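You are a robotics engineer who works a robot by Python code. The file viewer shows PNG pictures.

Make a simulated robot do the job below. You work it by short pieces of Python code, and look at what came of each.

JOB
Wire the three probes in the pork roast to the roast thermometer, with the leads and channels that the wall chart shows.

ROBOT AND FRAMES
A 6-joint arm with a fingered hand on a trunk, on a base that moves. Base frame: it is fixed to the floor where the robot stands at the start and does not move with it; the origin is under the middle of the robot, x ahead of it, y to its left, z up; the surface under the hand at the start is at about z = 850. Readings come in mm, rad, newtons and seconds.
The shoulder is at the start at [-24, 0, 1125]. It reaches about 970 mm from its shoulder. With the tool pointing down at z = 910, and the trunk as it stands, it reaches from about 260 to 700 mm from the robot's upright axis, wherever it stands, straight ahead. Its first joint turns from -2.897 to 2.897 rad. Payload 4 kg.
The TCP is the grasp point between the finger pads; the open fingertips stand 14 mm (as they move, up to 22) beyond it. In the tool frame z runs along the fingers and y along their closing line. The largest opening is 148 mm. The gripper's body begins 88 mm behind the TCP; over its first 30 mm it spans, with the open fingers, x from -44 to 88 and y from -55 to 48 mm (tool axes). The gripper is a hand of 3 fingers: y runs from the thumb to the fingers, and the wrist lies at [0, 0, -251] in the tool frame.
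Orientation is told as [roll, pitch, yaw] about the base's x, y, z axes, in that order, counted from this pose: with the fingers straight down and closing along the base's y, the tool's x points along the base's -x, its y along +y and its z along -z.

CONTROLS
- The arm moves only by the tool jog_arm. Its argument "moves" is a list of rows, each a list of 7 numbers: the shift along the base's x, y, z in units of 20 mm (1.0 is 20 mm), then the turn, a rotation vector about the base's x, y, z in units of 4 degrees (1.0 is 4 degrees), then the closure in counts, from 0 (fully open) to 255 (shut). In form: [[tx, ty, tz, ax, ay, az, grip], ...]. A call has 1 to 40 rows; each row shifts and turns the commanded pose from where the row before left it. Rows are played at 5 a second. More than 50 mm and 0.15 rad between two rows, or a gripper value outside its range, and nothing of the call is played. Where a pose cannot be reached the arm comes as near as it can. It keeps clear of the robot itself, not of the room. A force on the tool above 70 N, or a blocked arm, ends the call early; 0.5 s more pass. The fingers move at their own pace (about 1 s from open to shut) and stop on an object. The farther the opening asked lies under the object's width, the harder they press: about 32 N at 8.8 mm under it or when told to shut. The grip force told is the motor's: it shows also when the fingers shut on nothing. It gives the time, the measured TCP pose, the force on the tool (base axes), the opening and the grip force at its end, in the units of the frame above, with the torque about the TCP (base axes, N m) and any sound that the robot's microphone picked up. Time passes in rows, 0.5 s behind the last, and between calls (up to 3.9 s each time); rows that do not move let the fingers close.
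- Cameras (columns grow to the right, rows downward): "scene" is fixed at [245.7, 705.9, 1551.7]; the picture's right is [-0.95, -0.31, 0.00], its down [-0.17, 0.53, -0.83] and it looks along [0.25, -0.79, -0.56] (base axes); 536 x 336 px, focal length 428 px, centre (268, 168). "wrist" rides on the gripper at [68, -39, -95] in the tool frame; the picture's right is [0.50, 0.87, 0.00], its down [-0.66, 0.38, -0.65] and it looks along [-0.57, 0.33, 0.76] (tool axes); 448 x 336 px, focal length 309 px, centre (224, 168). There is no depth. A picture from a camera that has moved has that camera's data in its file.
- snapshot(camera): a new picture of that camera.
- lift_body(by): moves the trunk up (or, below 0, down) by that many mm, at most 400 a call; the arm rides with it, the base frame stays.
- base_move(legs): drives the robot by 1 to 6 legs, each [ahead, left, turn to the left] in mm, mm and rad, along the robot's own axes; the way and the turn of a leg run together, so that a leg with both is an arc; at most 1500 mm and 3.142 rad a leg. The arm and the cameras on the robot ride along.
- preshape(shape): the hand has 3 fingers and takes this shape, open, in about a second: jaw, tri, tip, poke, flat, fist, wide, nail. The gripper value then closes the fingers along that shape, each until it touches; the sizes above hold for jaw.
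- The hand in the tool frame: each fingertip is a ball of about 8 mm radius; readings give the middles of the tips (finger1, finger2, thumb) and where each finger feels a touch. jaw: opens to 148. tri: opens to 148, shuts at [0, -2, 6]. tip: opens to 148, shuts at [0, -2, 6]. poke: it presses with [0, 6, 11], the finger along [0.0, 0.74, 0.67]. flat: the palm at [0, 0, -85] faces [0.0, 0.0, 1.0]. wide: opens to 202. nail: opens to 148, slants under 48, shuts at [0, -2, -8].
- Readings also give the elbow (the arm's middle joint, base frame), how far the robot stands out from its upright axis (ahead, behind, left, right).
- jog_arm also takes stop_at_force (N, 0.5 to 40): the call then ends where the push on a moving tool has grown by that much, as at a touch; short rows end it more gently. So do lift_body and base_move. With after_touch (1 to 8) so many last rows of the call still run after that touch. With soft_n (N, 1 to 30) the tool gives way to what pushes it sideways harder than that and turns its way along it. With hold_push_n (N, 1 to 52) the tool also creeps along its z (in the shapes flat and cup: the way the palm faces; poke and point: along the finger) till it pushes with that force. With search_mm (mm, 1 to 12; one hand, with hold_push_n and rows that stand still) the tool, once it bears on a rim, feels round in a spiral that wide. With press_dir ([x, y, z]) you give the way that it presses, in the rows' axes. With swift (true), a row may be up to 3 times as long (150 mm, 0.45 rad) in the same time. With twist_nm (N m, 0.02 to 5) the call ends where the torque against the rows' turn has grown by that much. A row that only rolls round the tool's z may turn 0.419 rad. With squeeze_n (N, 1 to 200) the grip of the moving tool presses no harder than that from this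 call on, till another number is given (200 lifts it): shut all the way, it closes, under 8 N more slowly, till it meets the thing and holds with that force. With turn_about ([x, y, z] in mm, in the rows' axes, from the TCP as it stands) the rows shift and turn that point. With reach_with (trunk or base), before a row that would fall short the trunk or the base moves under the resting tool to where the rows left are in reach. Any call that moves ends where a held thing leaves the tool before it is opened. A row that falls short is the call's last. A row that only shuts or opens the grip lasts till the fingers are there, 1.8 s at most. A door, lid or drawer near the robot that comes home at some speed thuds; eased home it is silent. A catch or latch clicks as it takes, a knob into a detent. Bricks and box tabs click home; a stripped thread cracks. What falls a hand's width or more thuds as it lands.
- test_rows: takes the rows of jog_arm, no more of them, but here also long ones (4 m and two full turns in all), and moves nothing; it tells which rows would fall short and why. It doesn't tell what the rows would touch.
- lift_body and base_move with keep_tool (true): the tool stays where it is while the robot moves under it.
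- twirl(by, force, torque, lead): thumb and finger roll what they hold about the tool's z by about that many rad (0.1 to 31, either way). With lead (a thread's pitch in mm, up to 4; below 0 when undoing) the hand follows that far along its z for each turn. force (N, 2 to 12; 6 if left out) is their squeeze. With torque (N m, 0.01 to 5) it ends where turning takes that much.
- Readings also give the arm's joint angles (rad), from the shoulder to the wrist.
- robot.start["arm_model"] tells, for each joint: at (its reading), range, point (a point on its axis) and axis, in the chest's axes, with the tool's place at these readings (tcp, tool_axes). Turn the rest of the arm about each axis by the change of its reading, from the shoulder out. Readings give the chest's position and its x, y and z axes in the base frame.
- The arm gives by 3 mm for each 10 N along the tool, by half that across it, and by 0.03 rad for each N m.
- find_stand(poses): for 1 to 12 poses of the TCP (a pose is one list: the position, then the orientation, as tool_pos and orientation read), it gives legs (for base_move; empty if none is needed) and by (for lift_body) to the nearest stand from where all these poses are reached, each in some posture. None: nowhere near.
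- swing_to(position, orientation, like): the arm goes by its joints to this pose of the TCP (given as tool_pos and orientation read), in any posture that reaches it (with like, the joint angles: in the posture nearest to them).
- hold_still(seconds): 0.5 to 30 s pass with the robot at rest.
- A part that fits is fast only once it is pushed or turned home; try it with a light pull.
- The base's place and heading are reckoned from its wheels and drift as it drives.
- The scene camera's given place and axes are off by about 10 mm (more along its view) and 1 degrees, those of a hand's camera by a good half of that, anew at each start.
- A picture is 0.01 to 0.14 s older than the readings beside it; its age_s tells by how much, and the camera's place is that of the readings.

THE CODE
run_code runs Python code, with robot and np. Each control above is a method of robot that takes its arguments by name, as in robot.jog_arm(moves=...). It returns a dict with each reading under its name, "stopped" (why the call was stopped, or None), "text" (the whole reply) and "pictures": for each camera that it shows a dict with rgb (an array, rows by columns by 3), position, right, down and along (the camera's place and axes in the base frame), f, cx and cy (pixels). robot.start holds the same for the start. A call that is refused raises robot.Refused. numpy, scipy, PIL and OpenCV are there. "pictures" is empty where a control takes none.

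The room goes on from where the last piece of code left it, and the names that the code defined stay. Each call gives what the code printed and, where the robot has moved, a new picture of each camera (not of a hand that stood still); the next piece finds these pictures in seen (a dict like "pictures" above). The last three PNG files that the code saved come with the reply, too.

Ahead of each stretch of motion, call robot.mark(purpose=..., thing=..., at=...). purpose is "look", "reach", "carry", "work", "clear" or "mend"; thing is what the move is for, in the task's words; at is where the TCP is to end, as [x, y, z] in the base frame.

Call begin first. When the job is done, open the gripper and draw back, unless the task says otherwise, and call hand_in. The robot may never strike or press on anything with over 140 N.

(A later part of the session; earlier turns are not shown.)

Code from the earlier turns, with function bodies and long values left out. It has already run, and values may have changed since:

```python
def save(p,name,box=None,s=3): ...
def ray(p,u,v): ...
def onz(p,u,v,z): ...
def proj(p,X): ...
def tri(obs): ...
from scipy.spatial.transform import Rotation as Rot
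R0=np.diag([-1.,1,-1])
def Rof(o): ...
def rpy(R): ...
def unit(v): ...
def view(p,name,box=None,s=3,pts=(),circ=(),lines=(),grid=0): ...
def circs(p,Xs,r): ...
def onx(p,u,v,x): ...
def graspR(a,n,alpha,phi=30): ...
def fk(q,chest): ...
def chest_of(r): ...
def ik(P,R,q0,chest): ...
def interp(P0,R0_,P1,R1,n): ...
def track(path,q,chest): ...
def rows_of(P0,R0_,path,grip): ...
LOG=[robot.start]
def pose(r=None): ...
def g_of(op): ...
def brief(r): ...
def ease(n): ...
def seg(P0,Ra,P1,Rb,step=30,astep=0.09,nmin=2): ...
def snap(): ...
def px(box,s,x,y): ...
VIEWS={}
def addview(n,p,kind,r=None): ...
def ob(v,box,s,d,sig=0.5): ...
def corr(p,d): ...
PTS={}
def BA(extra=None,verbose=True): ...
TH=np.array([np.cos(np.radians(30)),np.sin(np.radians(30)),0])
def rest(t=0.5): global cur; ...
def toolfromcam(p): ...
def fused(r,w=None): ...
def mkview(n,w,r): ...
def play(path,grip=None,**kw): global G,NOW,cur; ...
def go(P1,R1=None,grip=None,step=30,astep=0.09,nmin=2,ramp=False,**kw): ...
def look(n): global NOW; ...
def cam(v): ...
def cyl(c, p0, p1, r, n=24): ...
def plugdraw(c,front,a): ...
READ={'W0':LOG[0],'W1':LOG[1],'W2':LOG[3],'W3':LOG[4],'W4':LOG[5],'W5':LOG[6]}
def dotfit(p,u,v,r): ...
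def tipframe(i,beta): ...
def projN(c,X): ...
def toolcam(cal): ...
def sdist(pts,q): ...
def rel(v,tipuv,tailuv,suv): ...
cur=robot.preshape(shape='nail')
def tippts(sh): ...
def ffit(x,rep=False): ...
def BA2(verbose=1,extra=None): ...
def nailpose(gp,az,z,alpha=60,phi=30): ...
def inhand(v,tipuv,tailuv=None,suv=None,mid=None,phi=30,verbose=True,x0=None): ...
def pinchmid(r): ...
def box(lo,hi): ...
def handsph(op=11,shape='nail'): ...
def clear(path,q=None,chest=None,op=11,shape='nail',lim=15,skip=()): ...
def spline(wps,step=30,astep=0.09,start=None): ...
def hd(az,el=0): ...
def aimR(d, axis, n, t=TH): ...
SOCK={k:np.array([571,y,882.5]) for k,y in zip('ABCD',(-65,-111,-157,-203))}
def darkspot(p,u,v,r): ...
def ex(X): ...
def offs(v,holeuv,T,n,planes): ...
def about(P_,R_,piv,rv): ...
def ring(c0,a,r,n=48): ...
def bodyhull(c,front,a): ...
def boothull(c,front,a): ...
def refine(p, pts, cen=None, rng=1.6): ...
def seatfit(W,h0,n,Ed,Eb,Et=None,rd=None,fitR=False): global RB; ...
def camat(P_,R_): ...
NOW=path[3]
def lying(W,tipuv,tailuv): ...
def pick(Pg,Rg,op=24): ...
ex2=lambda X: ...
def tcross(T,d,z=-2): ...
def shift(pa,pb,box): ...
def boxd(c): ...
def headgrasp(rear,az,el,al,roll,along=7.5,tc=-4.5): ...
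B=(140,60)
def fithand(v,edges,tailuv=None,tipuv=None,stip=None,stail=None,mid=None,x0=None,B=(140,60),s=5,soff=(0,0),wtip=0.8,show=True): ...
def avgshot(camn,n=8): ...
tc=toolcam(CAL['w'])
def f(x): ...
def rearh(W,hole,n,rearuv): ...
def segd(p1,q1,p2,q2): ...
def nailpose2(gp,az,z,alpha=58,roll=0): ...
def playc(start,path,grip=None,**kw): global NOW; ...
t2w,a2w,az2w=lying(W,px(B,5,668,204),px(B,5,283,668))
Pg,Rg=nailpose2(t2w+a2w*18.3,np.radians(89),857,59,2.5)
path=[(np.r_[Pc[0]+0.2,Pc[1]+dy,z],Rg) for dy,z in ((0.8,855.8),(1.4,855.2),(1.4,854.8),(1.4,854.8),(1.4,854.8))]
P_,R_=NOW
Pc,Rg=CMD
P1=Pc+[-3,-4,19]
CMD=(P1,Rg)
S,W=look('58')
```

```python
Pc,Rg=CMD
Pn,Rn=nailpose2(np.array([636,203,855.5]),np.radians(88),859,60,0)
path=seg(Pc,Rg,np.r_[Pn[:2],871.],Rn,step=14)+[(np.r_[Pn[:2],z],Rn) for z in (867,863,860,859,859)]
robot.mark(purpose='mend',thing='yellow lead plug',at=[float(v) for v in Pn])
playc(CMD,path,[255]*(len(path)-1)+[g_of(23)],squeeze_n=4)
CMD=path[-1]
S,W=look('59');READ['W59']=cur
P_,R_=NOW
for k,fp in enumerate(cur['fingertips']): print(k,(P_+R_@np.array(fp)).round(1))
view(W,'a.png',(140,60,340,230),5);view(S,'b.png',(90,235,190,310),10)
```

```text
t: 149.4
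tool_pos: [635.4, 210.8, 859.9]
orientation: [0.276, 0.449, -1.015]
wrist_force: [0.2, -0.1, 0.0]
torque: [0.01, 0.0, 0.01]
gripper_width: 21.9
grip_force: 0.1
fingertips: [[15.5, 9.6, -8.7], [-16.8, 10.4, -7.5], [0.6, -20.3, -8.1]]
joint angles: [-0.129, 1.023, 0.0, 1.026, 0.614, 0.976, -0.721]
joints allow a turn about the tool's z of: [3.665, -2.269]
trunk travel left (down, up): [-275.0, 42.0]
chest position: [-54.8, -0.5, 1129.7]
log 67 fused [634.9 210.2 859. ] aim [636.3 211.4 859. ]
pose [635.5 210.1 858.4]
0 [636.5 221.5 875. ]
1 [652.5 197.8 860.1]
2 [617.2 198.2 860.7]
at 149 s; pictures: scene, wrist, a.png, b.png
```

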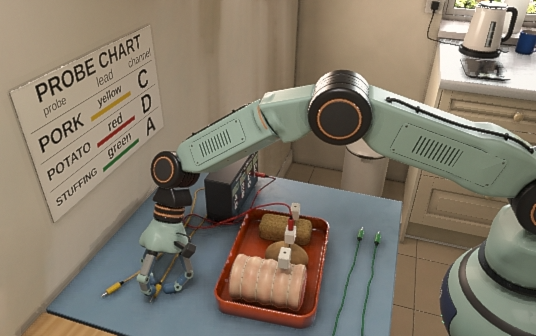

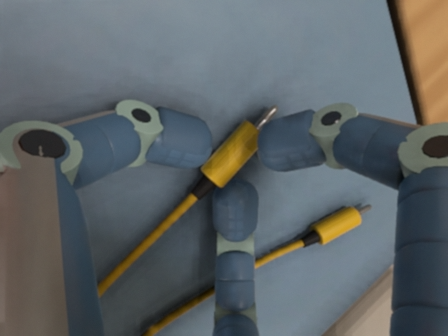

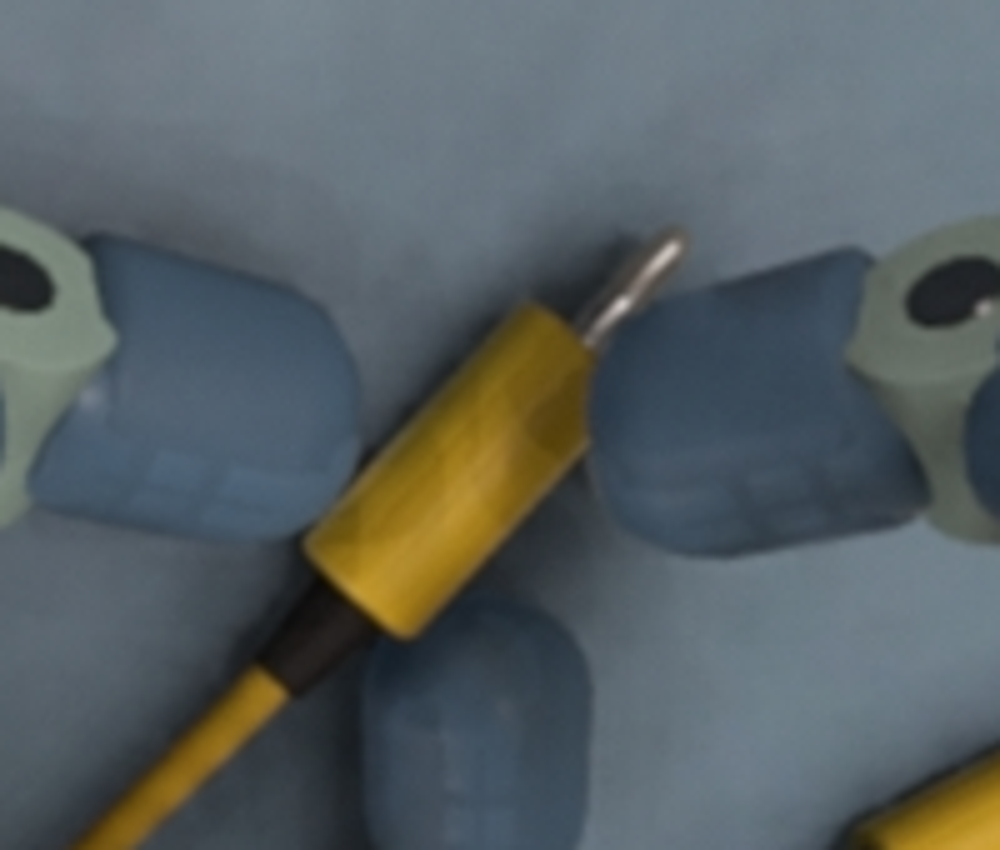

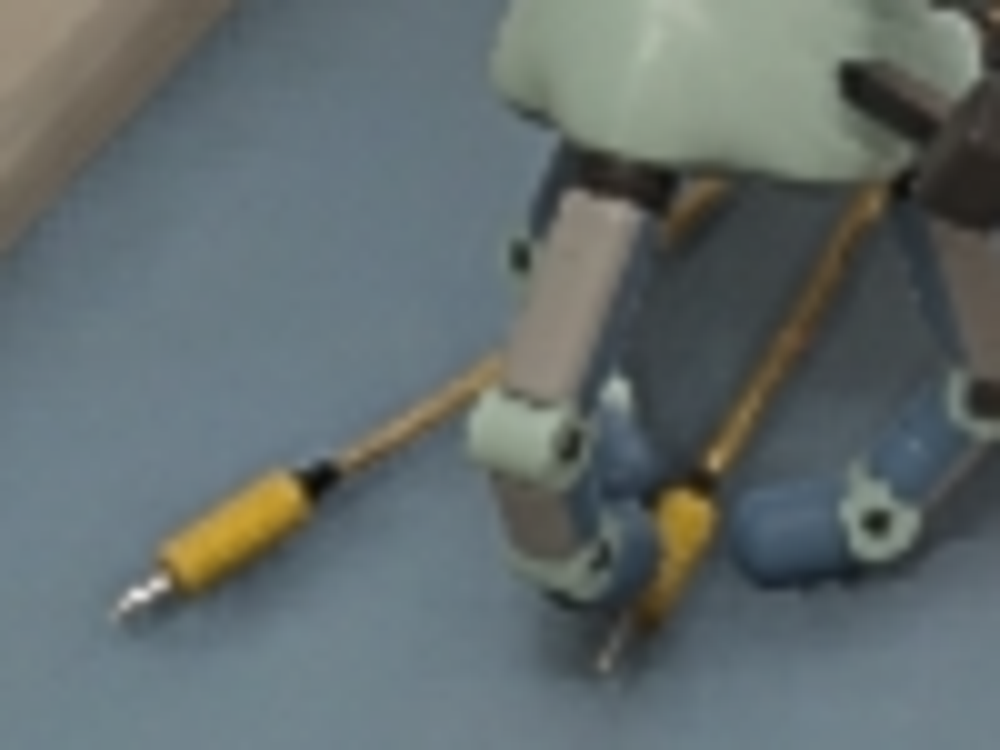

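```python
t2w,a2w,az2w=lying(W,px(B,5,682,235),px(B,5,273,681))
Pg,Rg=nailpose2(t2w+a2w*20.3,az2w,856.5,60,0)
P_,R_=NOW;print(Pg,P_)
H={n:Pg+Rg@c for n,c,r in handsph(12)};print({k:H[k].round(1) for k in('f0k0','f1k0','f2k0')},'pinch from rear',((H['f1k0']+H['f2k0'])/2-t2w)@a2w-9.8)
path=interp(P_,R_,np.r_[Pg[:2],858.6],Rg,2)+[(np.r_[Pg[:2],z],Rg) for z in (856.8,855.0)]
robot.mark(purpose='mend',thing='yellow lead plug',at=[float(v) for v in Pg])
play(path,g_of(23))
CMD=path[-1]
S,W=look('60');READ['W60']=cur
P_,R_=NOW
for k,fp in enumerate(cur['fingertips']): print(k,(P_+R_@np.array(fp)).round(1))
view(W,'a.png',(140,60,340,230),5,lines=plugdraw(W,t2w+a2w*37.8,a2w))
```

```text
tail [638.5 186.2 855.5] az 96.2 len 50.9
[635.408 214.755 856.5  ] [635.469 210.097 858.388]
{'f0k0': array([634.6, 222.6, 870.9]), 'f1k0': array([648.6, 205.8, 860.4]), 'f2k0': array([624.5, 203.2, 860.4])} pinch from rear 8.596410161513791
t: 150.4
tool_pos: [635.6, 215.6, 856.7]
orientation: [0.286, 0.442, -0.877]
wrist_force: [0.3, -0.5, 2.3]
torque: [-0.07, 0.07, 0.01]
gripper_width: 22.7
grip_force: 0.1
fingertips: [[15.6, 10.3, -8.2], [-16.8, 10.4, -7.5], [-0.4, -19.0, -7.7]]
touch: [-, [-21.9, 7.9, -1.4], [-5.0, -22.7, -0.4]]
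joint angles: [-0.133, 1.079, 0.0, 0.911, 0.581, 1.077, -0.792]
joints allow a turn about the tool's z of: [3.665, -2.094]
trunk travel left (down, up): [-275.0, 42.0]
chest position: [-54.9, -0.6, 1129.8]
log 68 fused [635.4 214.8 856.7] aim [635.4 214.8 855. ]
pose [635.8 214.8 856.4]
0 [635.6 226.9 872.8]
1 [654.3 204.8 858.3]
2 [620.9 200.8 858.1]
at 150 s; pictures: scene, wrist, a.png
```

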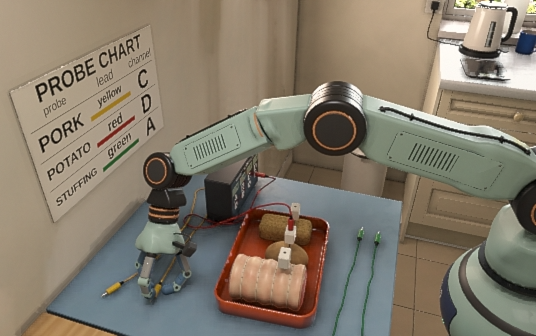

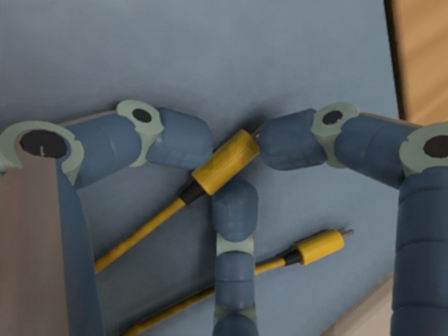

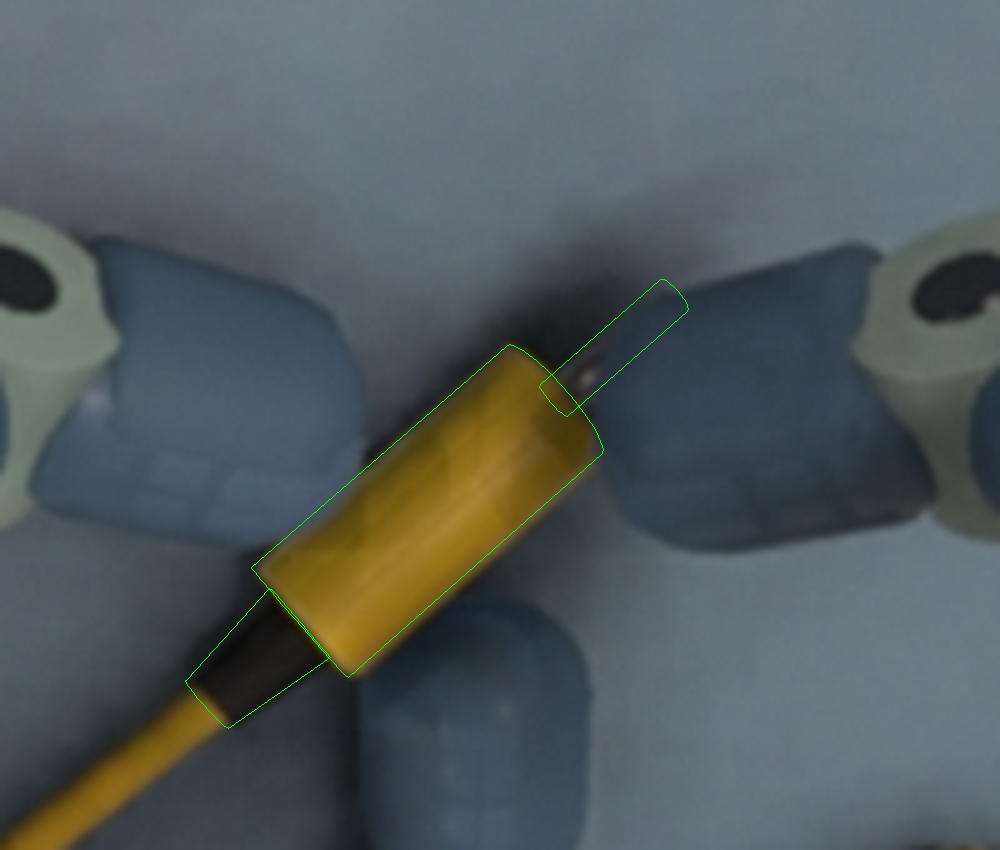

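```python
Pc,Rg=CMD
path=[(np.r_[Pc[0]-0.3,Pc[1],z],Rg) for z in (854.3,853.6,852.8,852.2,852.2,852.2)]
robot.mark(purpose='mend',thing='yellow lead plug',at=[float(v) for v in Pg])
playc(CMD,path,[g_of(19),g_of(15.5),255,255,255,255],squeeze_n=7)
CMD=path[-1]
S,W=look('61');READ['W61']=cur
P_,R_=NOW
for k,fp in enumerate(cur['fingertips']): print(k,(P_+R_@np.array(fp)).round(1))
view(W,'a.png',(140,60,340,230),5,lines=plugdraw(W,t2w+a2w*37.8,a2w))
```

```text
t: 152.5
tool_pos: [636.2, 215.5, 855.2]
orientation: [0.288, 0.442, -0.877]
wrist_force: [-0.7, 0.1, 6.4]
mean force: [0.38, -0.64, 6.45]
torque: [-0.03, 0.03, 0.02]
gripper_width: 13.8
grip_force: 6.9
fingertips: [[9.1, 4.9, -12.0], [-10.8, 6.5, -8.6], [0.1, -15.2, -9.4]]
touch: [[4.0, 0.8, -5.2], [-8.0, 0.7, -3.0], [-5.0, -9.1, -3.9]]
joint angles: [-0.134, 1.082, 0.0, 0.908, 0.581, 1.075, -0.791]
joints allow a turn about the tool's z of: [3.665, -2.094]
trunk travel left (down, up): [-275.0, 42.0]
chest position: [-55.2, -0.8, 1129.7]
log 69 fused [635.9 215.  855.4] aim [635.1 214.8 852.2]
pose [635.7 214.8 855. ]
0 [635.  217.7 870.6]
1 [647.6 206.4 859.5]
2 [623.6 202.3 859.3]
at 153 s; pictures: scene, wrist, a.png
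```

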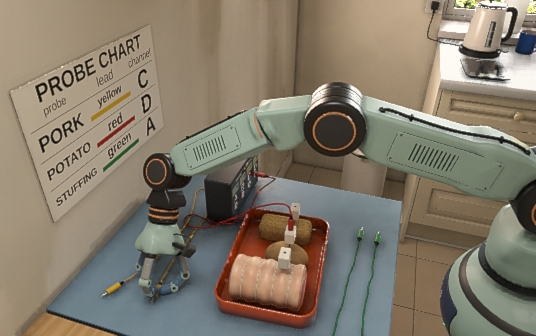

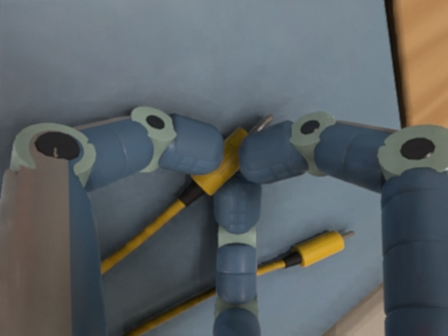

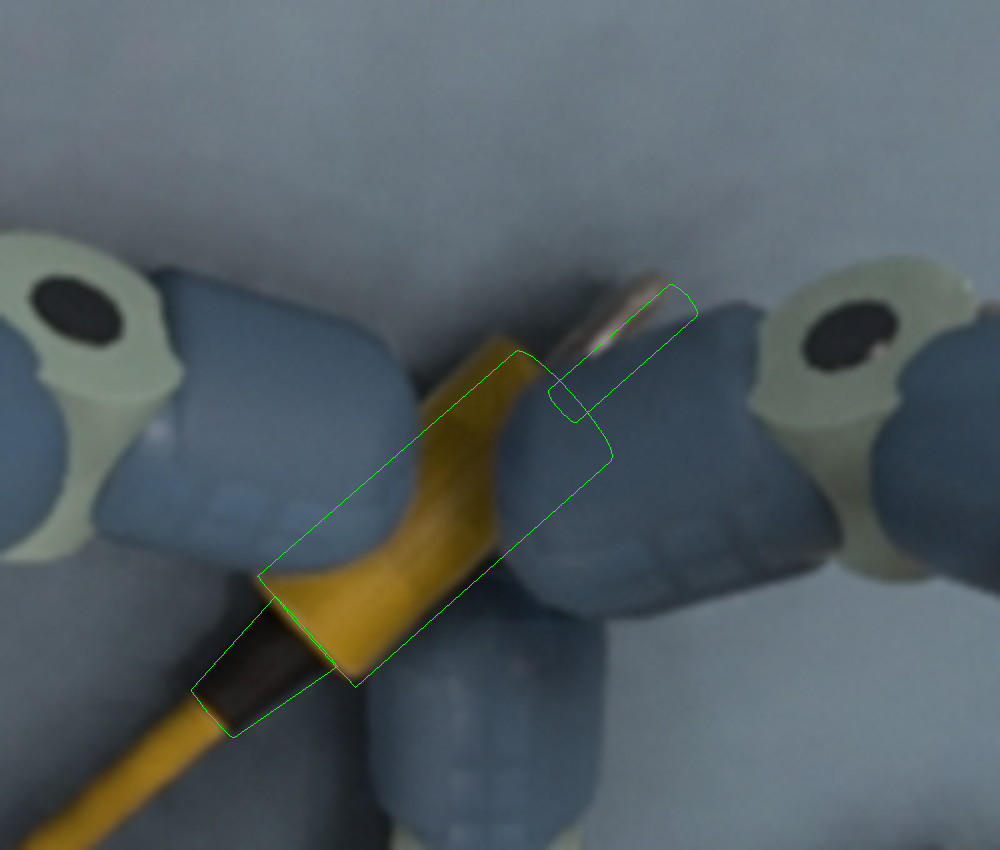

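```python
Pc,Rg=CMD
P1=Pc+[-4,-6,26]
robot.mark(purpose='carry',thing='yellow lead plug',at=[float(v) for v in P1])
playc(CMD,[(Pc+[0,0,4],Rg),(Pc+[0,0,9],Rg),(Pc+[-1.5,-2,17],Rg),(P1,Rg)],255,squeeze_n=8)
CMD=(P1,Rg)
S,W=look('62');READ['W62']=cur
view(W,'a.png',(140,60,340,230),5);view(S,'b.png',(110,245,190,305),12)
```

```text
t: 153.7
tool_pos: [633.6, 210.0, 877.5]
orientation: [0.286, 0.444, -0.88]
wrist_force: [0.4, 0.8, 0.9]
torque: [0.02, -0.01, -0.02]
gripper_width: 11.9
grip_force: 5.3
fingertips: [[10.2, 7.0, -9.8], [-10.8, 6.5, -8.6], [0.0, -14.7, -8.8]]
touch: [[7.6, 1.5, -0.7], [-9.4, 1.1, -2.9], [-4.4, -9.0, -3.7]]
joint angles: [-0.127, 1.031, 0.0, 0.944, 0.578, 1.091, -0.787]
joints allow a turn about the tool's z of: [3.665, -2.094]
trunk travel left (down, up): [-275.0, 42.0]
chest position: [-54.8, -0.7, 1129.7]
log 70 fused [633.5 209.7 878.1] aim [631.1 208.8 878.2]
pose [633.8 209.7 877.7]
at 154 s; pictures: scene, wrist, a.png, b.png
```

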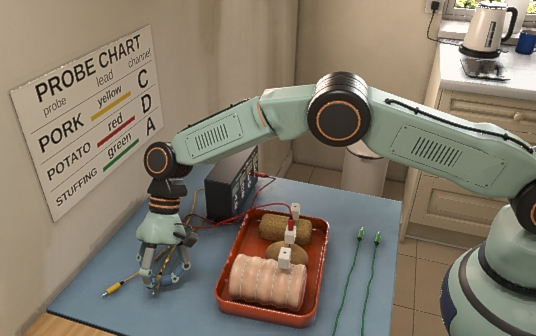

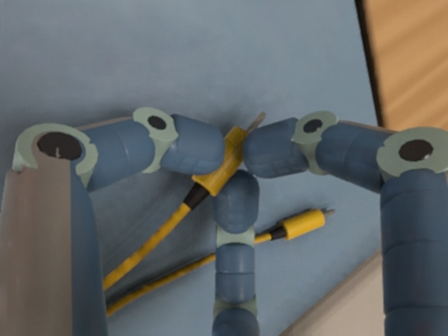

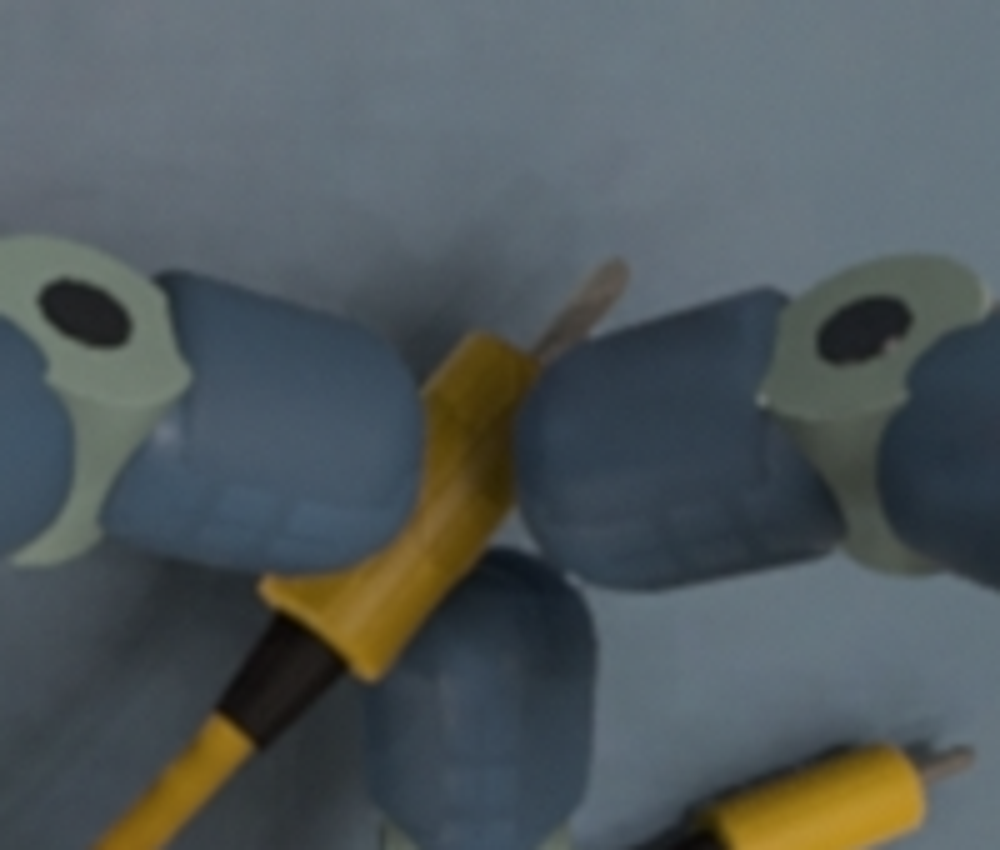

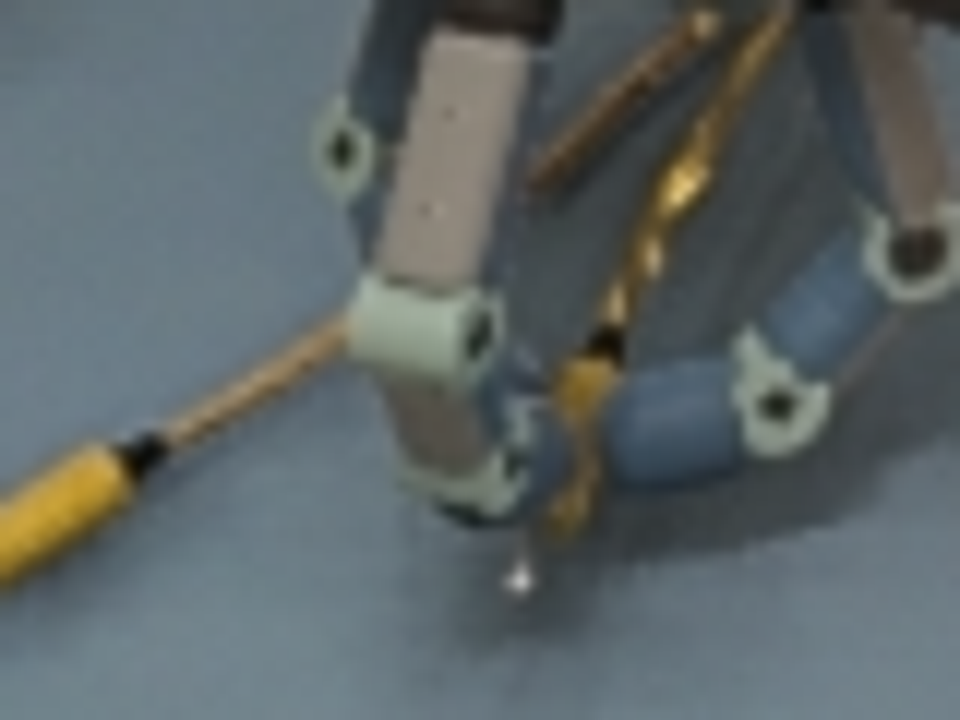

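```python
playc(CMD,[CMD]*3,255,squeeze_n=12)
S,W=look('63');READ['W63']=cur
view(W,'a.png',(140,60,340,230),5);view(S,'b.png',(110,245,190,305),12);view(S,'c.png',(60,130,420,336),3)
```

```text
t: 154.4
tool_pos: [633.4, 210.5, 877.2]
orientation: [0.285, 0.444, -0.879]
wrist_force: [0.1, -0.2, 0.4]
mean force: [-0.03, -0.05, -0.11]
torque: [0.01, 0.01, -0.01]
gripper_width: 11.4
grip_force: 8.4
fingertips: [[8.8, 4.7, -9.9], [-10.8, 6.5, -8.6], [0.0, -14.7, -8.8]]
touch: [[4.8, 1.4, -2.9], [-8.7, -0.3, -3.1], [-3.6, -10.3, -4.0]]
joint angles: [-0.129, 1.033, 0.0, 0.942, 0.576, 1.093, -0.785]
joints allow a turn about the tool's z of: [3.665, -2.094]
trunk travel left (down, up): [-275.0, 42.0]
chest position: [-54.7, -0.5, 1129.7]
log 71 fused [633.1 210.6 877.5] aim [631.1 208.8 878.2]
pose [633.5 210.4 877.3]
at 154 s; pictures: scene, wrist, a.png, b.png, c.png
```

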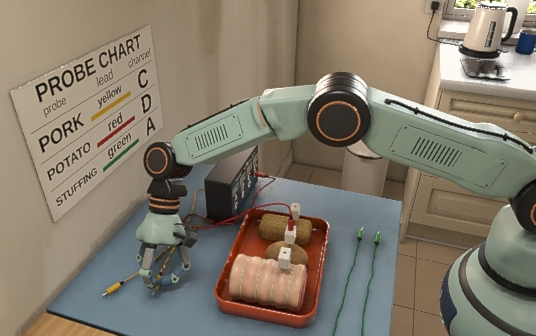

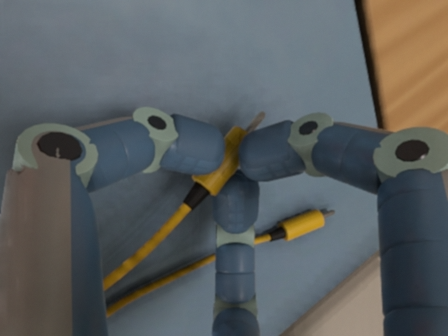

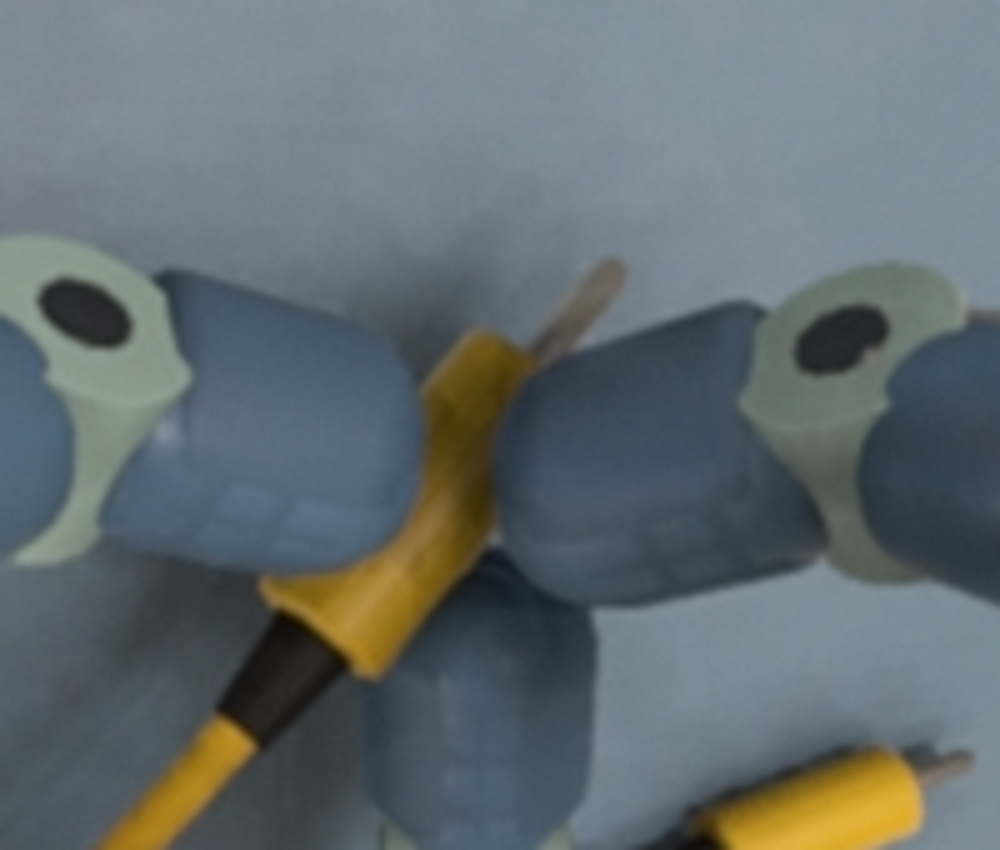

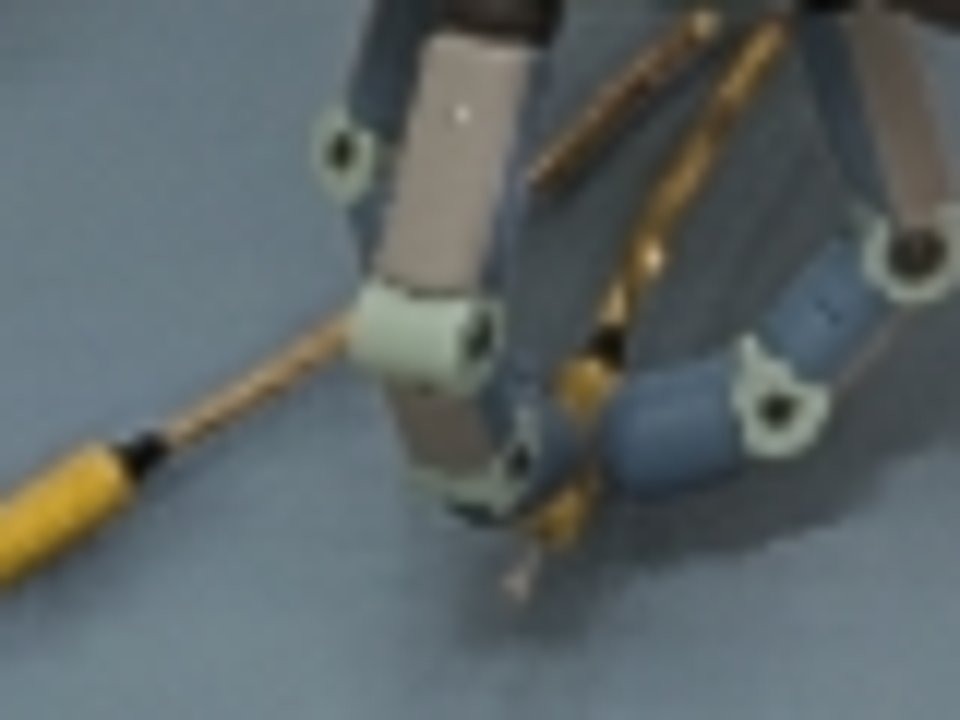

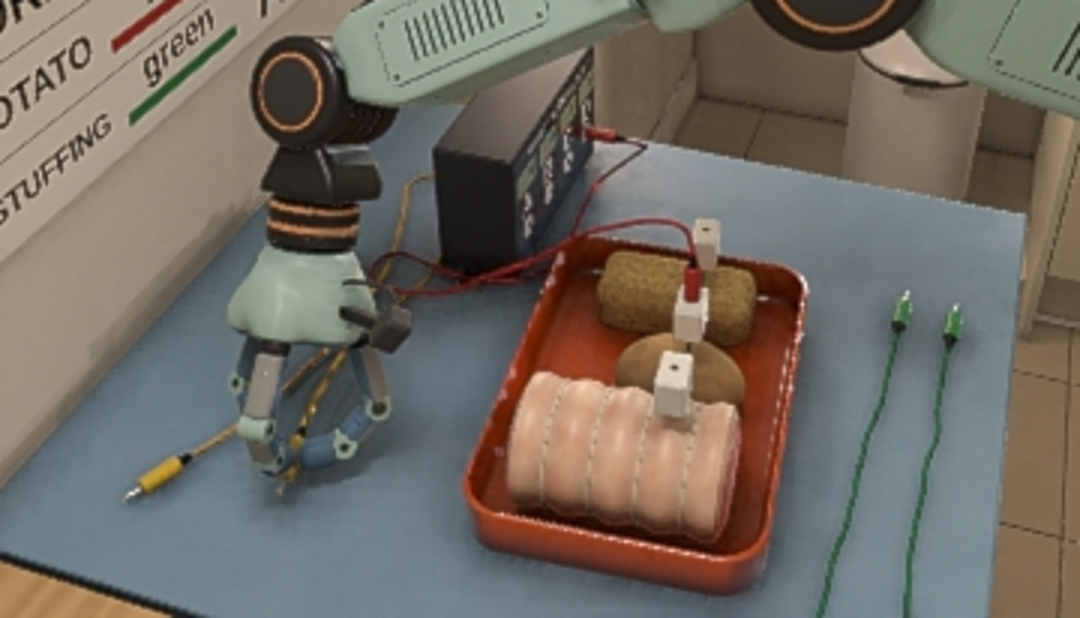

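```python
RB=5.7
T,d=fithand('63',[(260,588),(372,677),(420,393),(475,334),(430,600),(485,535)],(236,730),(617,264),px((110,245),12,513,592),px((110,245),12,612,325),pinchmid(cur),soff=(0.5,0))
RB=6
print(SOCK);print([ (i,LOG[i]['joint angles']) for i in (18,19,20,24,28)])
print(robot.start['arm_model'])
def rolln(r): return np.array([0,np.sin(np.radians(r)),np.cos(np.radians(r))])
sc=np.array(SOCK['C'])
q0=np.array(LOG[20]['joint angles'])
for r in (-35,-20,0,15,25):
    R1=aimR(d,[1,0,0],rolln(r));P1=sc+[8.5,0,0]-R1@T
    R2=graspR([1,0,0],rolln(r),19);P2=sc-[36.5,0,0]
    print('roll',r,P1.round(1))
    clear(interp(P1-[30,0,0],R1,P1,R1,3),q=q0,lim=14)
    clear(interp(P1,R1,P2,R2,5),q=q0,op=22,lim=14)
```

```text
tip [15.8  4.8 15.5] dir [0.712 0.307 0.631] alpha 50.7 yaw -5.2 tcross (np.float64(-5.3), np.float64(-1.2)) res [-0.   0.1  0.5  0.7 -0.8 -0.6  0.1  0.  -0.3 -0.1  0.3  0.8 -0.   0.3
  0.4 -0.  -0.8  0.5]
pinch to front 17.8
{'A': array([571. , -65. , 882.5]), 'B': array([ 571. , -111. ,  882.5]), 'C': array([ 571. , -157. ,  882.5]), 'D': array([ 573.2, -210.7,  886.9])}
[(18, [-0.112, 1.051, 0.0, 0.874, 0.419, 1.412, -1.257]), (19, [0.422, 0.419, 0.0, 2.079, 1.33, 0.658, -1.218]), (20, [0.541, 0.618, 0.0, 2.145, 2.37, 0.7, -1.777]), (24, [0.499, 0.665, 0.0, 2.021, 2.36, 0.642, -1.71]), (28, [0.552, 0.864, 0.0, 2.121, 2.571, 1.269, -2.009])]
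{'at': [-0.74683, 0.0185, 0.0, 1.76976, -0.09512, 1.25646, -0.79831], 'range': [[-2.86234, 2.86234], [-1.46608, 2.05949], [0.0, 0.0], [0.03491, 2.56563], [-2.86234, 2.86234], [-2.00713, 2.00713], [-3.00197, 3.00197]], 'point': [[30.0, 0.0, -167.5], [30.0, 0.0, 0.0], [31.5, 1.4, 112.3], [63.0, 30.5, 373.6], [148.2, 109.5, 386.9], [316.6, 265.4, 336.2], [325.9, 265.4, 266.8]], 'axis': [[0.0, 0.0, -1.0], [-0.6794, 0.7338, 0.0], [0.0, 0.0, 0.0], [-0.6794, 0.7338, 0.0], [0.7165, 0.6634, -0.2158], [-0.6913, 0.7166, -0.0927], [0.1329, 0.0, -0.9911]], 'slides': [False, False, False, False, False, False, False], 'tcp': [350.0, 265.4, 87.7], 'tool_axes': [[-0.9911, 0.0005, -0.1329], [0.0005, 1.0, 0.0001], [0.1329, 0.0, -0.9911]]}
roll -35 [ 557.  -159.4  883.3]
clearance {'thermo': (-11.0, 'f0k1', 2), 'table': (10.2, 'f1k1', 2), 'plugD': (8.3, 'f1k1.5', 2)}
ik err 0.0 max dq [0.01 0.01 0.   0.03 0.02 0.01 0.03] q end [ 0.51  0.7   0.    1.86  1.67  0.69 -0.67] min|q6| 0.69 q5 1.67 1.7
clearance {'thermo': (-7.5, 'f0k1', 0), 'table': (-12.0, 'f1k2', 4)}
ik err 0.0 max dq [0.01 0.06 0.   0.07 0.18 0.16 0.18] q end [ 0.54  0.89  0.    2.12  2.4   1.33 -1.39] min|q6| 0.77 q5 1.9 2.4
roll -20 [ 557.  -159.1  883.8]
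clearance {'thermo': (-11.0, 'f0k1', 2), 'plugD': (7.2, 'f1k1.5', 2)}
ik err 0.0 max dq [0.01 0.01 0.   0.03 0.03 0.01 0.04] q end [ 0.42  0.63  0.    1.95  1.94  0.46 -1.02] min|q6| 0.46 q5 1.94 2.0
clearance {'thermo': (-7.5, 'f0k1', 0), 'table': (-6.2, 'f1k2', 4), 'plugD': (8.9, 'f1k1', 0)}
ik err 0.0 max dq [0.02 0.07 0.   0.06 0.15 0.18 0.16] q end [ 0.5   0.86  0.    2.16  2.52  1.29 -1.67] min|q6| 0.6 q5 2.2 2.52
roll 0 [ 557.  -158.5  884.5]
clearance {'thermo': (-11.0, 'f0k1', 2), 'plugD': (7.8, 'f1k1', 2)}
ik err 5.1 max dq [0.01 0.01 0.   0.03 0.   0.02 0.01] q end [ 0.29  0.59  0.    2.03  2.86  0.32 -2.03] min|q6| 0.32 q5 2.86 2.86
clearance {'thermo': (-7.5, 'f0k1', 0), 'tray': (13.0, 'f2k2', 0), 'table': (8.1, 'f1k1', 4), 'plugD': (5.3, 'f1k1', 0)}
ik err 0.6 max dq [0.03 0.07 0.   0.05 0.04 0.2  0.01] q end [ 0.43  0.84  0.    2.21  2.7   1.28 -2.05] min|q6| 0.52 q5 2.7 2.86
roll 15 [ 557.  -157.9  884.8]
clearance {'thermo': (-11.0, 'f0k1', 2), 'table': (13.4, 'f2k1', 0), 'plugD': (10.2, 'f1k1', 2)}
ik err 61.7 max dq [0.01 0.01 0.   0.03 0.   0.02 0.01] q end [ 0.32  0.59  0.    2.03  2.86  0.34 -2.21] min|q6| 0.34 q5 2.86 2.86
clearance {'thermo': (-7.5, 'f0k1', 0), 'tray': (12.8, 'f2k2', 0), 'stuff': (3.4, 'cam', 4), 'table': (-2.7, 'f2k2', 4), 'p_stuffing': (9.1, 'cam', 4), 'plugD': (6.4, 'f1k1', 0)}
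ik err 51.3 max dq [0.02 0.07 0.   0.06 0.02 0.21 0.03] q end [ 0.38  0.84  0.    2.23  2.85  1.31 -2.34] min|q6| 0.55 q5 2.85 2.86
roll 25 [ 557.  -157.5  884.9]
clearance {'thermo': (-11.0, 'f0k1', 2), 'tray': (11.0, 'f2k2.5', 2), 'stuff': (2.5, 'cam', 0), 'table': (8.7, 'f2k1', 2), 'plugD': (13.3, 'f1k1', 2)}
ik err 98.6 max dq [0.01 0.01 0.   0.04 0.   0.03 0.01] q end [ 0.35  0.59  0.    2.05  2.86  0.41 -2.35] min|q6| 0.41 q5 2.86 2.86
clearance {'thermo': (-7.5, 'f0k1', 0), 'tray': (7.4, 'cam', 4), 'stuff': (-14.0, 'cam', 4), 'table': (-9.6, 'f2k2', 4), 'p_stuffing': (5.5, 'cam', 4), 'plugD': (8.4, 'f1k1', 0)}
ik err 83.7 max dq [0.01 0.06 0.   0.05 0.   0.2  0.04] q end [ 0.38  0.85  0.    2.23  2.86  1.34 -2.51] min|q6| 0.62 q5 2.86 2.86
at 154 s; pictures: a.png
```

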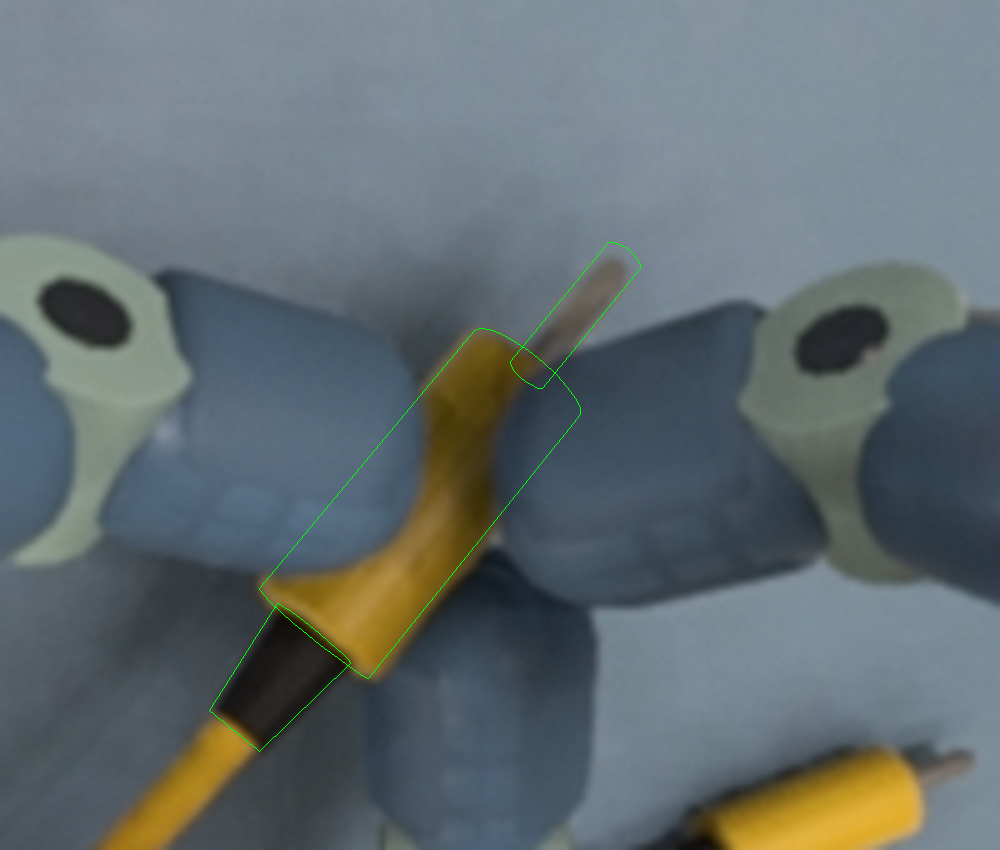

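```python
SOCK.update(A=np.array([572.3,-65.6,887.]),C=np.array([572.8,-162.4,886.8]))
for i in (22,23,24,25,26):
    r=LOG[i];Pq=np.array(r['tool_pos']);Rq=Rot.from_euler('xyz',r['orientation']).as_matrix()@R0
    f0=np.array(r['fingertips'][0]);kn=f0+20.3*TH+[0,0,-6]
    print(i,Pq,'elev',np.degrees(np.arcsin(-Rq[2,2])).round(1),'zaz',np.degrees(np.arctan2(Rq[1,2],Rq[0,2])).round(1),'t',(Rq@TH).round(2),'tip',(Pq+Rq@f0).round(1),'knuckle',(Pq+Rq@kn).round(1),r['wrist_force'],r['torque'])
print({k:np.round(v,1) for k,v in PTS.items()})
print([ (k,VIEWS[k][2].round(0)) for k in VIEWS if k.startswith('W') and 520<VIEWS[k][2][0]<570 and VIEWS[k][2][1]<-150])
```

```text
22 [ 542.4 -210.6  891. ] elev 40.0 zaz 1.5 t [0.64 0.   0.77] tip [ 539.9 -209.9  904.2] knuckle [ 548.3 -209.9  923.6] [-0.5, 0.5, 0.1] [0.02, -0.02, -0.01]
23 [ 546.6 -209.   889.8] elev 40.0 zaz 1.5 t [0.64 0.   0.77] tip [ 544.1 -208.3  903. ] knuckle [ 552.5 -208.3  922.4] [-0.3, -0.4, 1.0] [-0.01, -0.03, 0.03]
24 [ 555.4 -208.6  892.7] elev 39.6 zaz 1.6 t [0.64 0.   0.77] tip [ 553.6 -208.6  905.7] knuckle [ 561.9 -208.7  925.2] [-2.6, -0.5, 1.1] [0.0, -0.07, -0.01]
25 [ 561.4 -210.1  889.8] elev 36.0 zaz 1.5 t [0.59 0.   0.81] tip [ 548.7 -210.4  901.6] knuckle [ 555.8 -210.4  921.6] [-14.2, 0.2, 4.4] [-0.01, 0.04, 0.01]
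26 [ 564.7 -209.1  889.8] elev 36.9 zaz 1.5 t [0.6 0.  0.8] tip [ 546.3 -208.6  902. ] knuckle [ 553.7 -208.6  921.8] [-14.5, 0.1, 3.4] [0.03, 0.4, -0.01]
{'pork': array([387.5, 146.2, 983.9]), 'r1tail': array([626.5, 169.1, 855.1]), 'r1tip': array([606.5, 216. , 855. ]), 'r2tail': array([589.1, 149.3, 855.2]), 'r2tip': array([570.1, 196.9, 855. ]), 'y1tail': array([734. , 183.3, 854.9]), 'y1tip': array([736.3, 234.1, 854.9]), 'y2tail': array([695.6, 184.9, 855. ]), 'y2tip': array([696. , 235.7, 855.1]), 'r2btail': array([592.2, 154.5, 855. ]), 'r2btip': array([557.5, 191.6, 855.2]), 'r1btail': array([628.3, 171.9, 855. ]), 'r1btip': array([604.7, 217.2, 855.1]), 'sA': array([572. , -65.6, 887.1]), 'sC': array([ 572.6, -162.5,  887. ]), 'sD': array([ 572.9, -211. ,  887.1]), 'stuffing': array([415.2, -34.4, 949.2]), 'pT': array([362.7,  66.2, 977.9]), 'potato': array([401.8,  53.5, 959.2])}
[('W17', array([ 539., -211.,  893.])), ('W18', array([ 543., -211.,  890.])), ('W19', array([ 546., -210.,  890.])), ('W20', array([ 554., -209.,  892.])), ('W21', array([ 561., -209.,  890.])), ('W22', array([ 565., -210.,  891.])), ('W23', array([ 542., -211.,  885.])), ('W24', array([ 538., -211.,  886.])), ('W25', array([ 544., -211.,  888.])), ('W26', array([ 542., -210.,  888.])), ('W27', array([ 542., -210.,  888.]))]
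at 154 s; pictures: none, as the robot has not moved
```

```python
playc(CMD,[CMD]*3,255,squeeze_n=17)
S,W=look('64');READ['W64']=cur
view(W,'a.png',(140,60,340,230),5,lines=plugdraw(tc,T-13*d,d));view(S,'b.png',(110,245,190,305),12)
```

```text
t: 155.2
tool_pos: [633.4, 210.5, 877.2]
orientation: [0.285, 0.444, -0.879]
wrist_force: [0.2, 0.4, 0.8]
mean force: [-0.15, -0.12, -0.08]
torque: [-0.01, -0.02, -0.01]
gripper_width: 11.2
grip_force: 11.4
fingertips: [[7.0, 4.0, -10.2], [-10.8, 6.5, -8.6], [0.0, -14.7, -8.8]]
touch: [[3.4, -0.4, -3.9], [-9.6, 0.5, -3.2], [-3.8, -9.5, -4.7]]
joint angles: [-0.129, 1.031, 0.0, 0.942, 0.576, 1.093, -0.785]
joints allow a turn about the tool's z of: [3.665, -2.094]
trunk travel left (down, up): [-275.0, 42.0]
chest position: [-54.7, -0.5, 1129.7]
log 72 fused [633.4 210.6 878.1] aim [631.1 208.8 878.2]
pose [633.7 210.4 877.8]
at 155 s; pictures: scene, wrist, a.png, b.png
```

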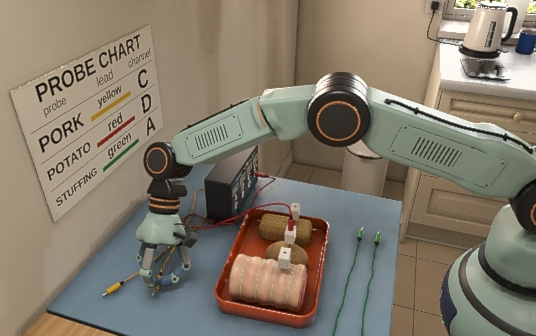

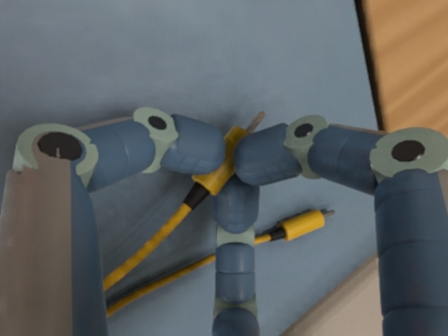

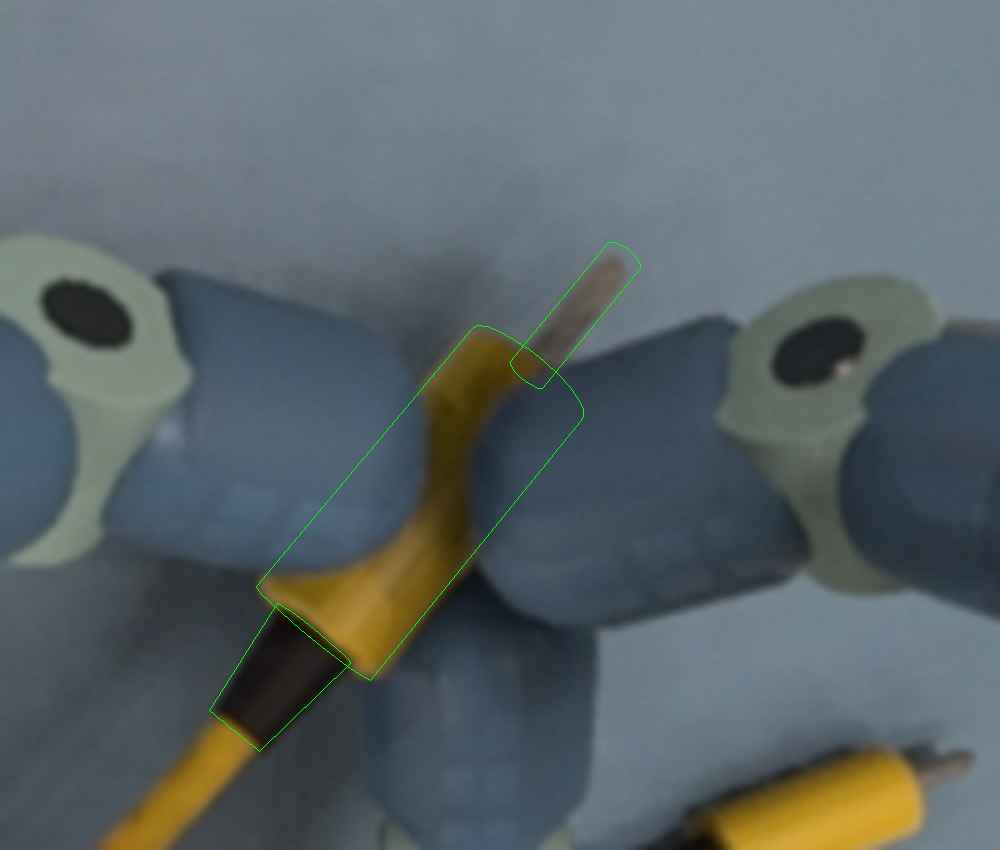

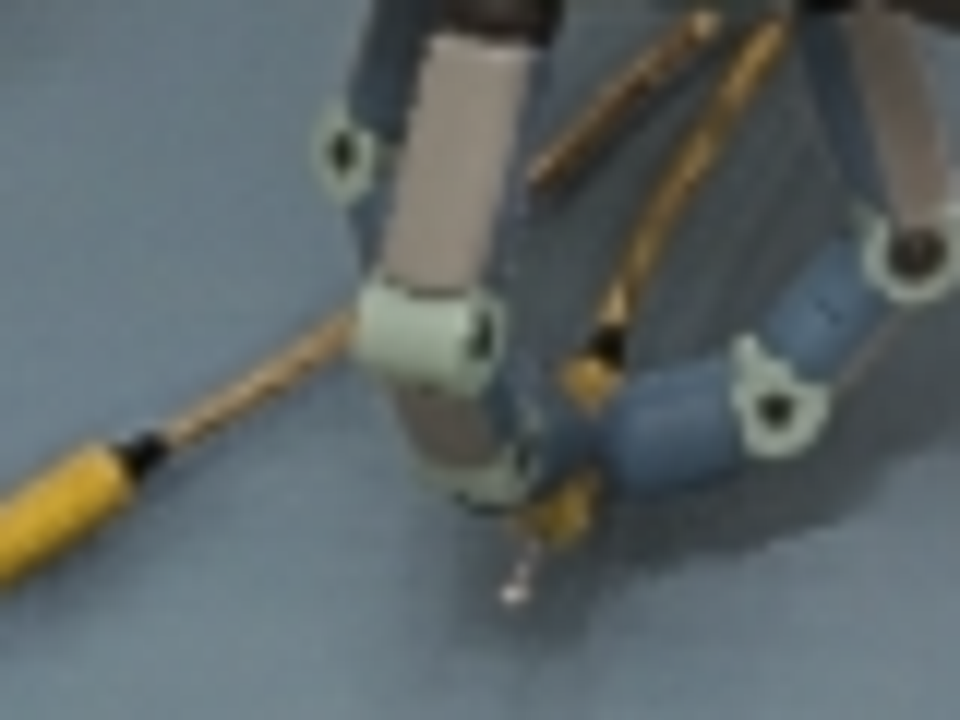

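```python
sc=SOCK['C'];P_,R_=NOW
def plugR(az,el,roll):
    a=hd(az,el);n0=unit(np.array([0,0,1.])-a*a[2]);l=np.cross(n0,a)
    return aimR(d,a,n0*np.cos(np.radians(roll))+l*np.sin(np.radians(roll)))
a0=R_@d;print('plug now az,el',np.degrees(np.arctan2(a0[1],a0[0])),np.degrees(np.arcsin(a0[2])))
for roll in (-8,-14):
    R1=plugR(0,8,roll);P1=sc+[-15,0,0]-R1@T
    wps=[(np.array([618,178,945.]),plugR(90,-10,-3)),(np.array([550,40,1025.]),plugR(55,-8,-8)),(np.array([508,-100,975.]),plugR(20,0,roll-4)),(P1+[-14,2,16],plugR(3,7,roll)),(P1,R1)]
    path=spline(wps,step=28,astep=0.09);print(roll,len(path),P1,np.degrees(np.arcsin(-R1[2,2])))
    Q=clear(path,lim=25)
    pin=np.array([-6.6,-4.5,-3.8])
    R2=graspR([1,0,0],rolln(roll*0.7),31);P2=sc-[22,0,0]-R2@pin
    R3=graspR([1,0,0],rolln(-4),19);P3=sc-[36.5,0,0]
    p2=interp(P1,R1,P1+[19,0,0],R1,3)+interp(P1+[19,0,0],R1,P2,R2,4)
    Q2=clear(p2,q=Q[-1][:],op=8,lim=12)
    Q3=clear(interp(P2,R2,P3,R3,4),q=Q2[-1],op=20,lim=12)
    print(robot.test_rows(moves=rows_of(P_,R_,path[::2]+p2+interp(P2,R2,P3,R3,4),255))['text'][:300])
```

```text
plug now az,el 101.07586582572891 -9.37970699316114
-8 27 [ 535.264 -164.154  885.398] 42.79704659540916
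clearance {'thermo': (14.6, 'f0k1', 26), 'table': (21.1, 'f1k1', 26), 'plugD': (16.4, 'f1k1', 26)}
ik err 0.0 max dq [0.04 0.06 0.   0.08 0.22 0.04 0.19] q end [ 0.39  0.61  0.    2.14  2.63  0.6  -1.8 ] min|q6| 0.49 q5 0.59 2.63
clearance {'thermo': (-3.4, 'f0k1', 2), 'plugD': (1.4, 'f1k1.5', 6)}
ik err 0.0 max dq [0.02 0.02 0.   0.02 0.02 0.08 0.01] q end [ 0.43  0.71  0.    2.11  2.55  0.89 -1.8 ] min|q6| 0.56 q5 2.55 2.63
clearance {'thermo': (4.1, 'f0k1', 0), 'table': (10.6, 'f1k2', 3), 'plugD': (-1.1, 'f1k1', 0)}
ik err 0.0 max dq [0.01 0.03 0.   0.02 0.03 0.09 0.04] q end [ 0.46  0.83  0.    2.19  2.65  1.27 -1.97] min|q6| 0.98 q5 2.59 2.65
every row is in reach
fingertips at the last pose, as now bent (base frame): [[527.0, -164.0, 898.0], [524.0, -174.0, 883.0], [523.0, -151.0, 884.0]]
-14 27 [ 535.291 -164.327  885.207] 42.7486896577181
clearance {'thermo': (14.5, 'f0k1', 26), 'table': (18.2, 'f1k1', 26), 'plugD': (16.1, 'f1k1', 26)}
ik err 0.0 max dq [0.05 0.06 0.   0.08 0.19 0.05 0.16] q end [ 0.43  0.62  0.    2.11  2.42  0.62 -1.58] min|q6| 0.56 q5 0.59 2.42
clearance {'thermo': (-3.5, 'f0k1', 2), 'plugD': (1.5, 'f1k1.5', 6)}
ik err 0.0 max dq [0.01 0.02 0.   0.02 0.03 0.08 0.05] q end [ 0.45  0.72  0.    2.1   2.48  0.9  -1.69] min|q6| 0.58 q5 2.4 2.48
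clearance {'thermo': (4.1, 'f0k1', 0), 'table': (10.6, 'f1k2', 3), 'plugD': (-0.0, 'f1k1', 0)}
ik err 0.0 max dq [0.   0.03 0.   0.03 0.05 0.09 0.07] q end [ 0.46  0.83  0.    2.19  2.65  1.27 -1.97] min|q6| 0.99 q5 2.54 2.65
every row is in reach
fingertips at the last pose, as now bent (base frame): [[527.0, -164.0, 898.0], [524.0, -174.0, 884.0], [524.0, -150.0, 884.0]]
at 155 s; pictures: scene, wrist
```

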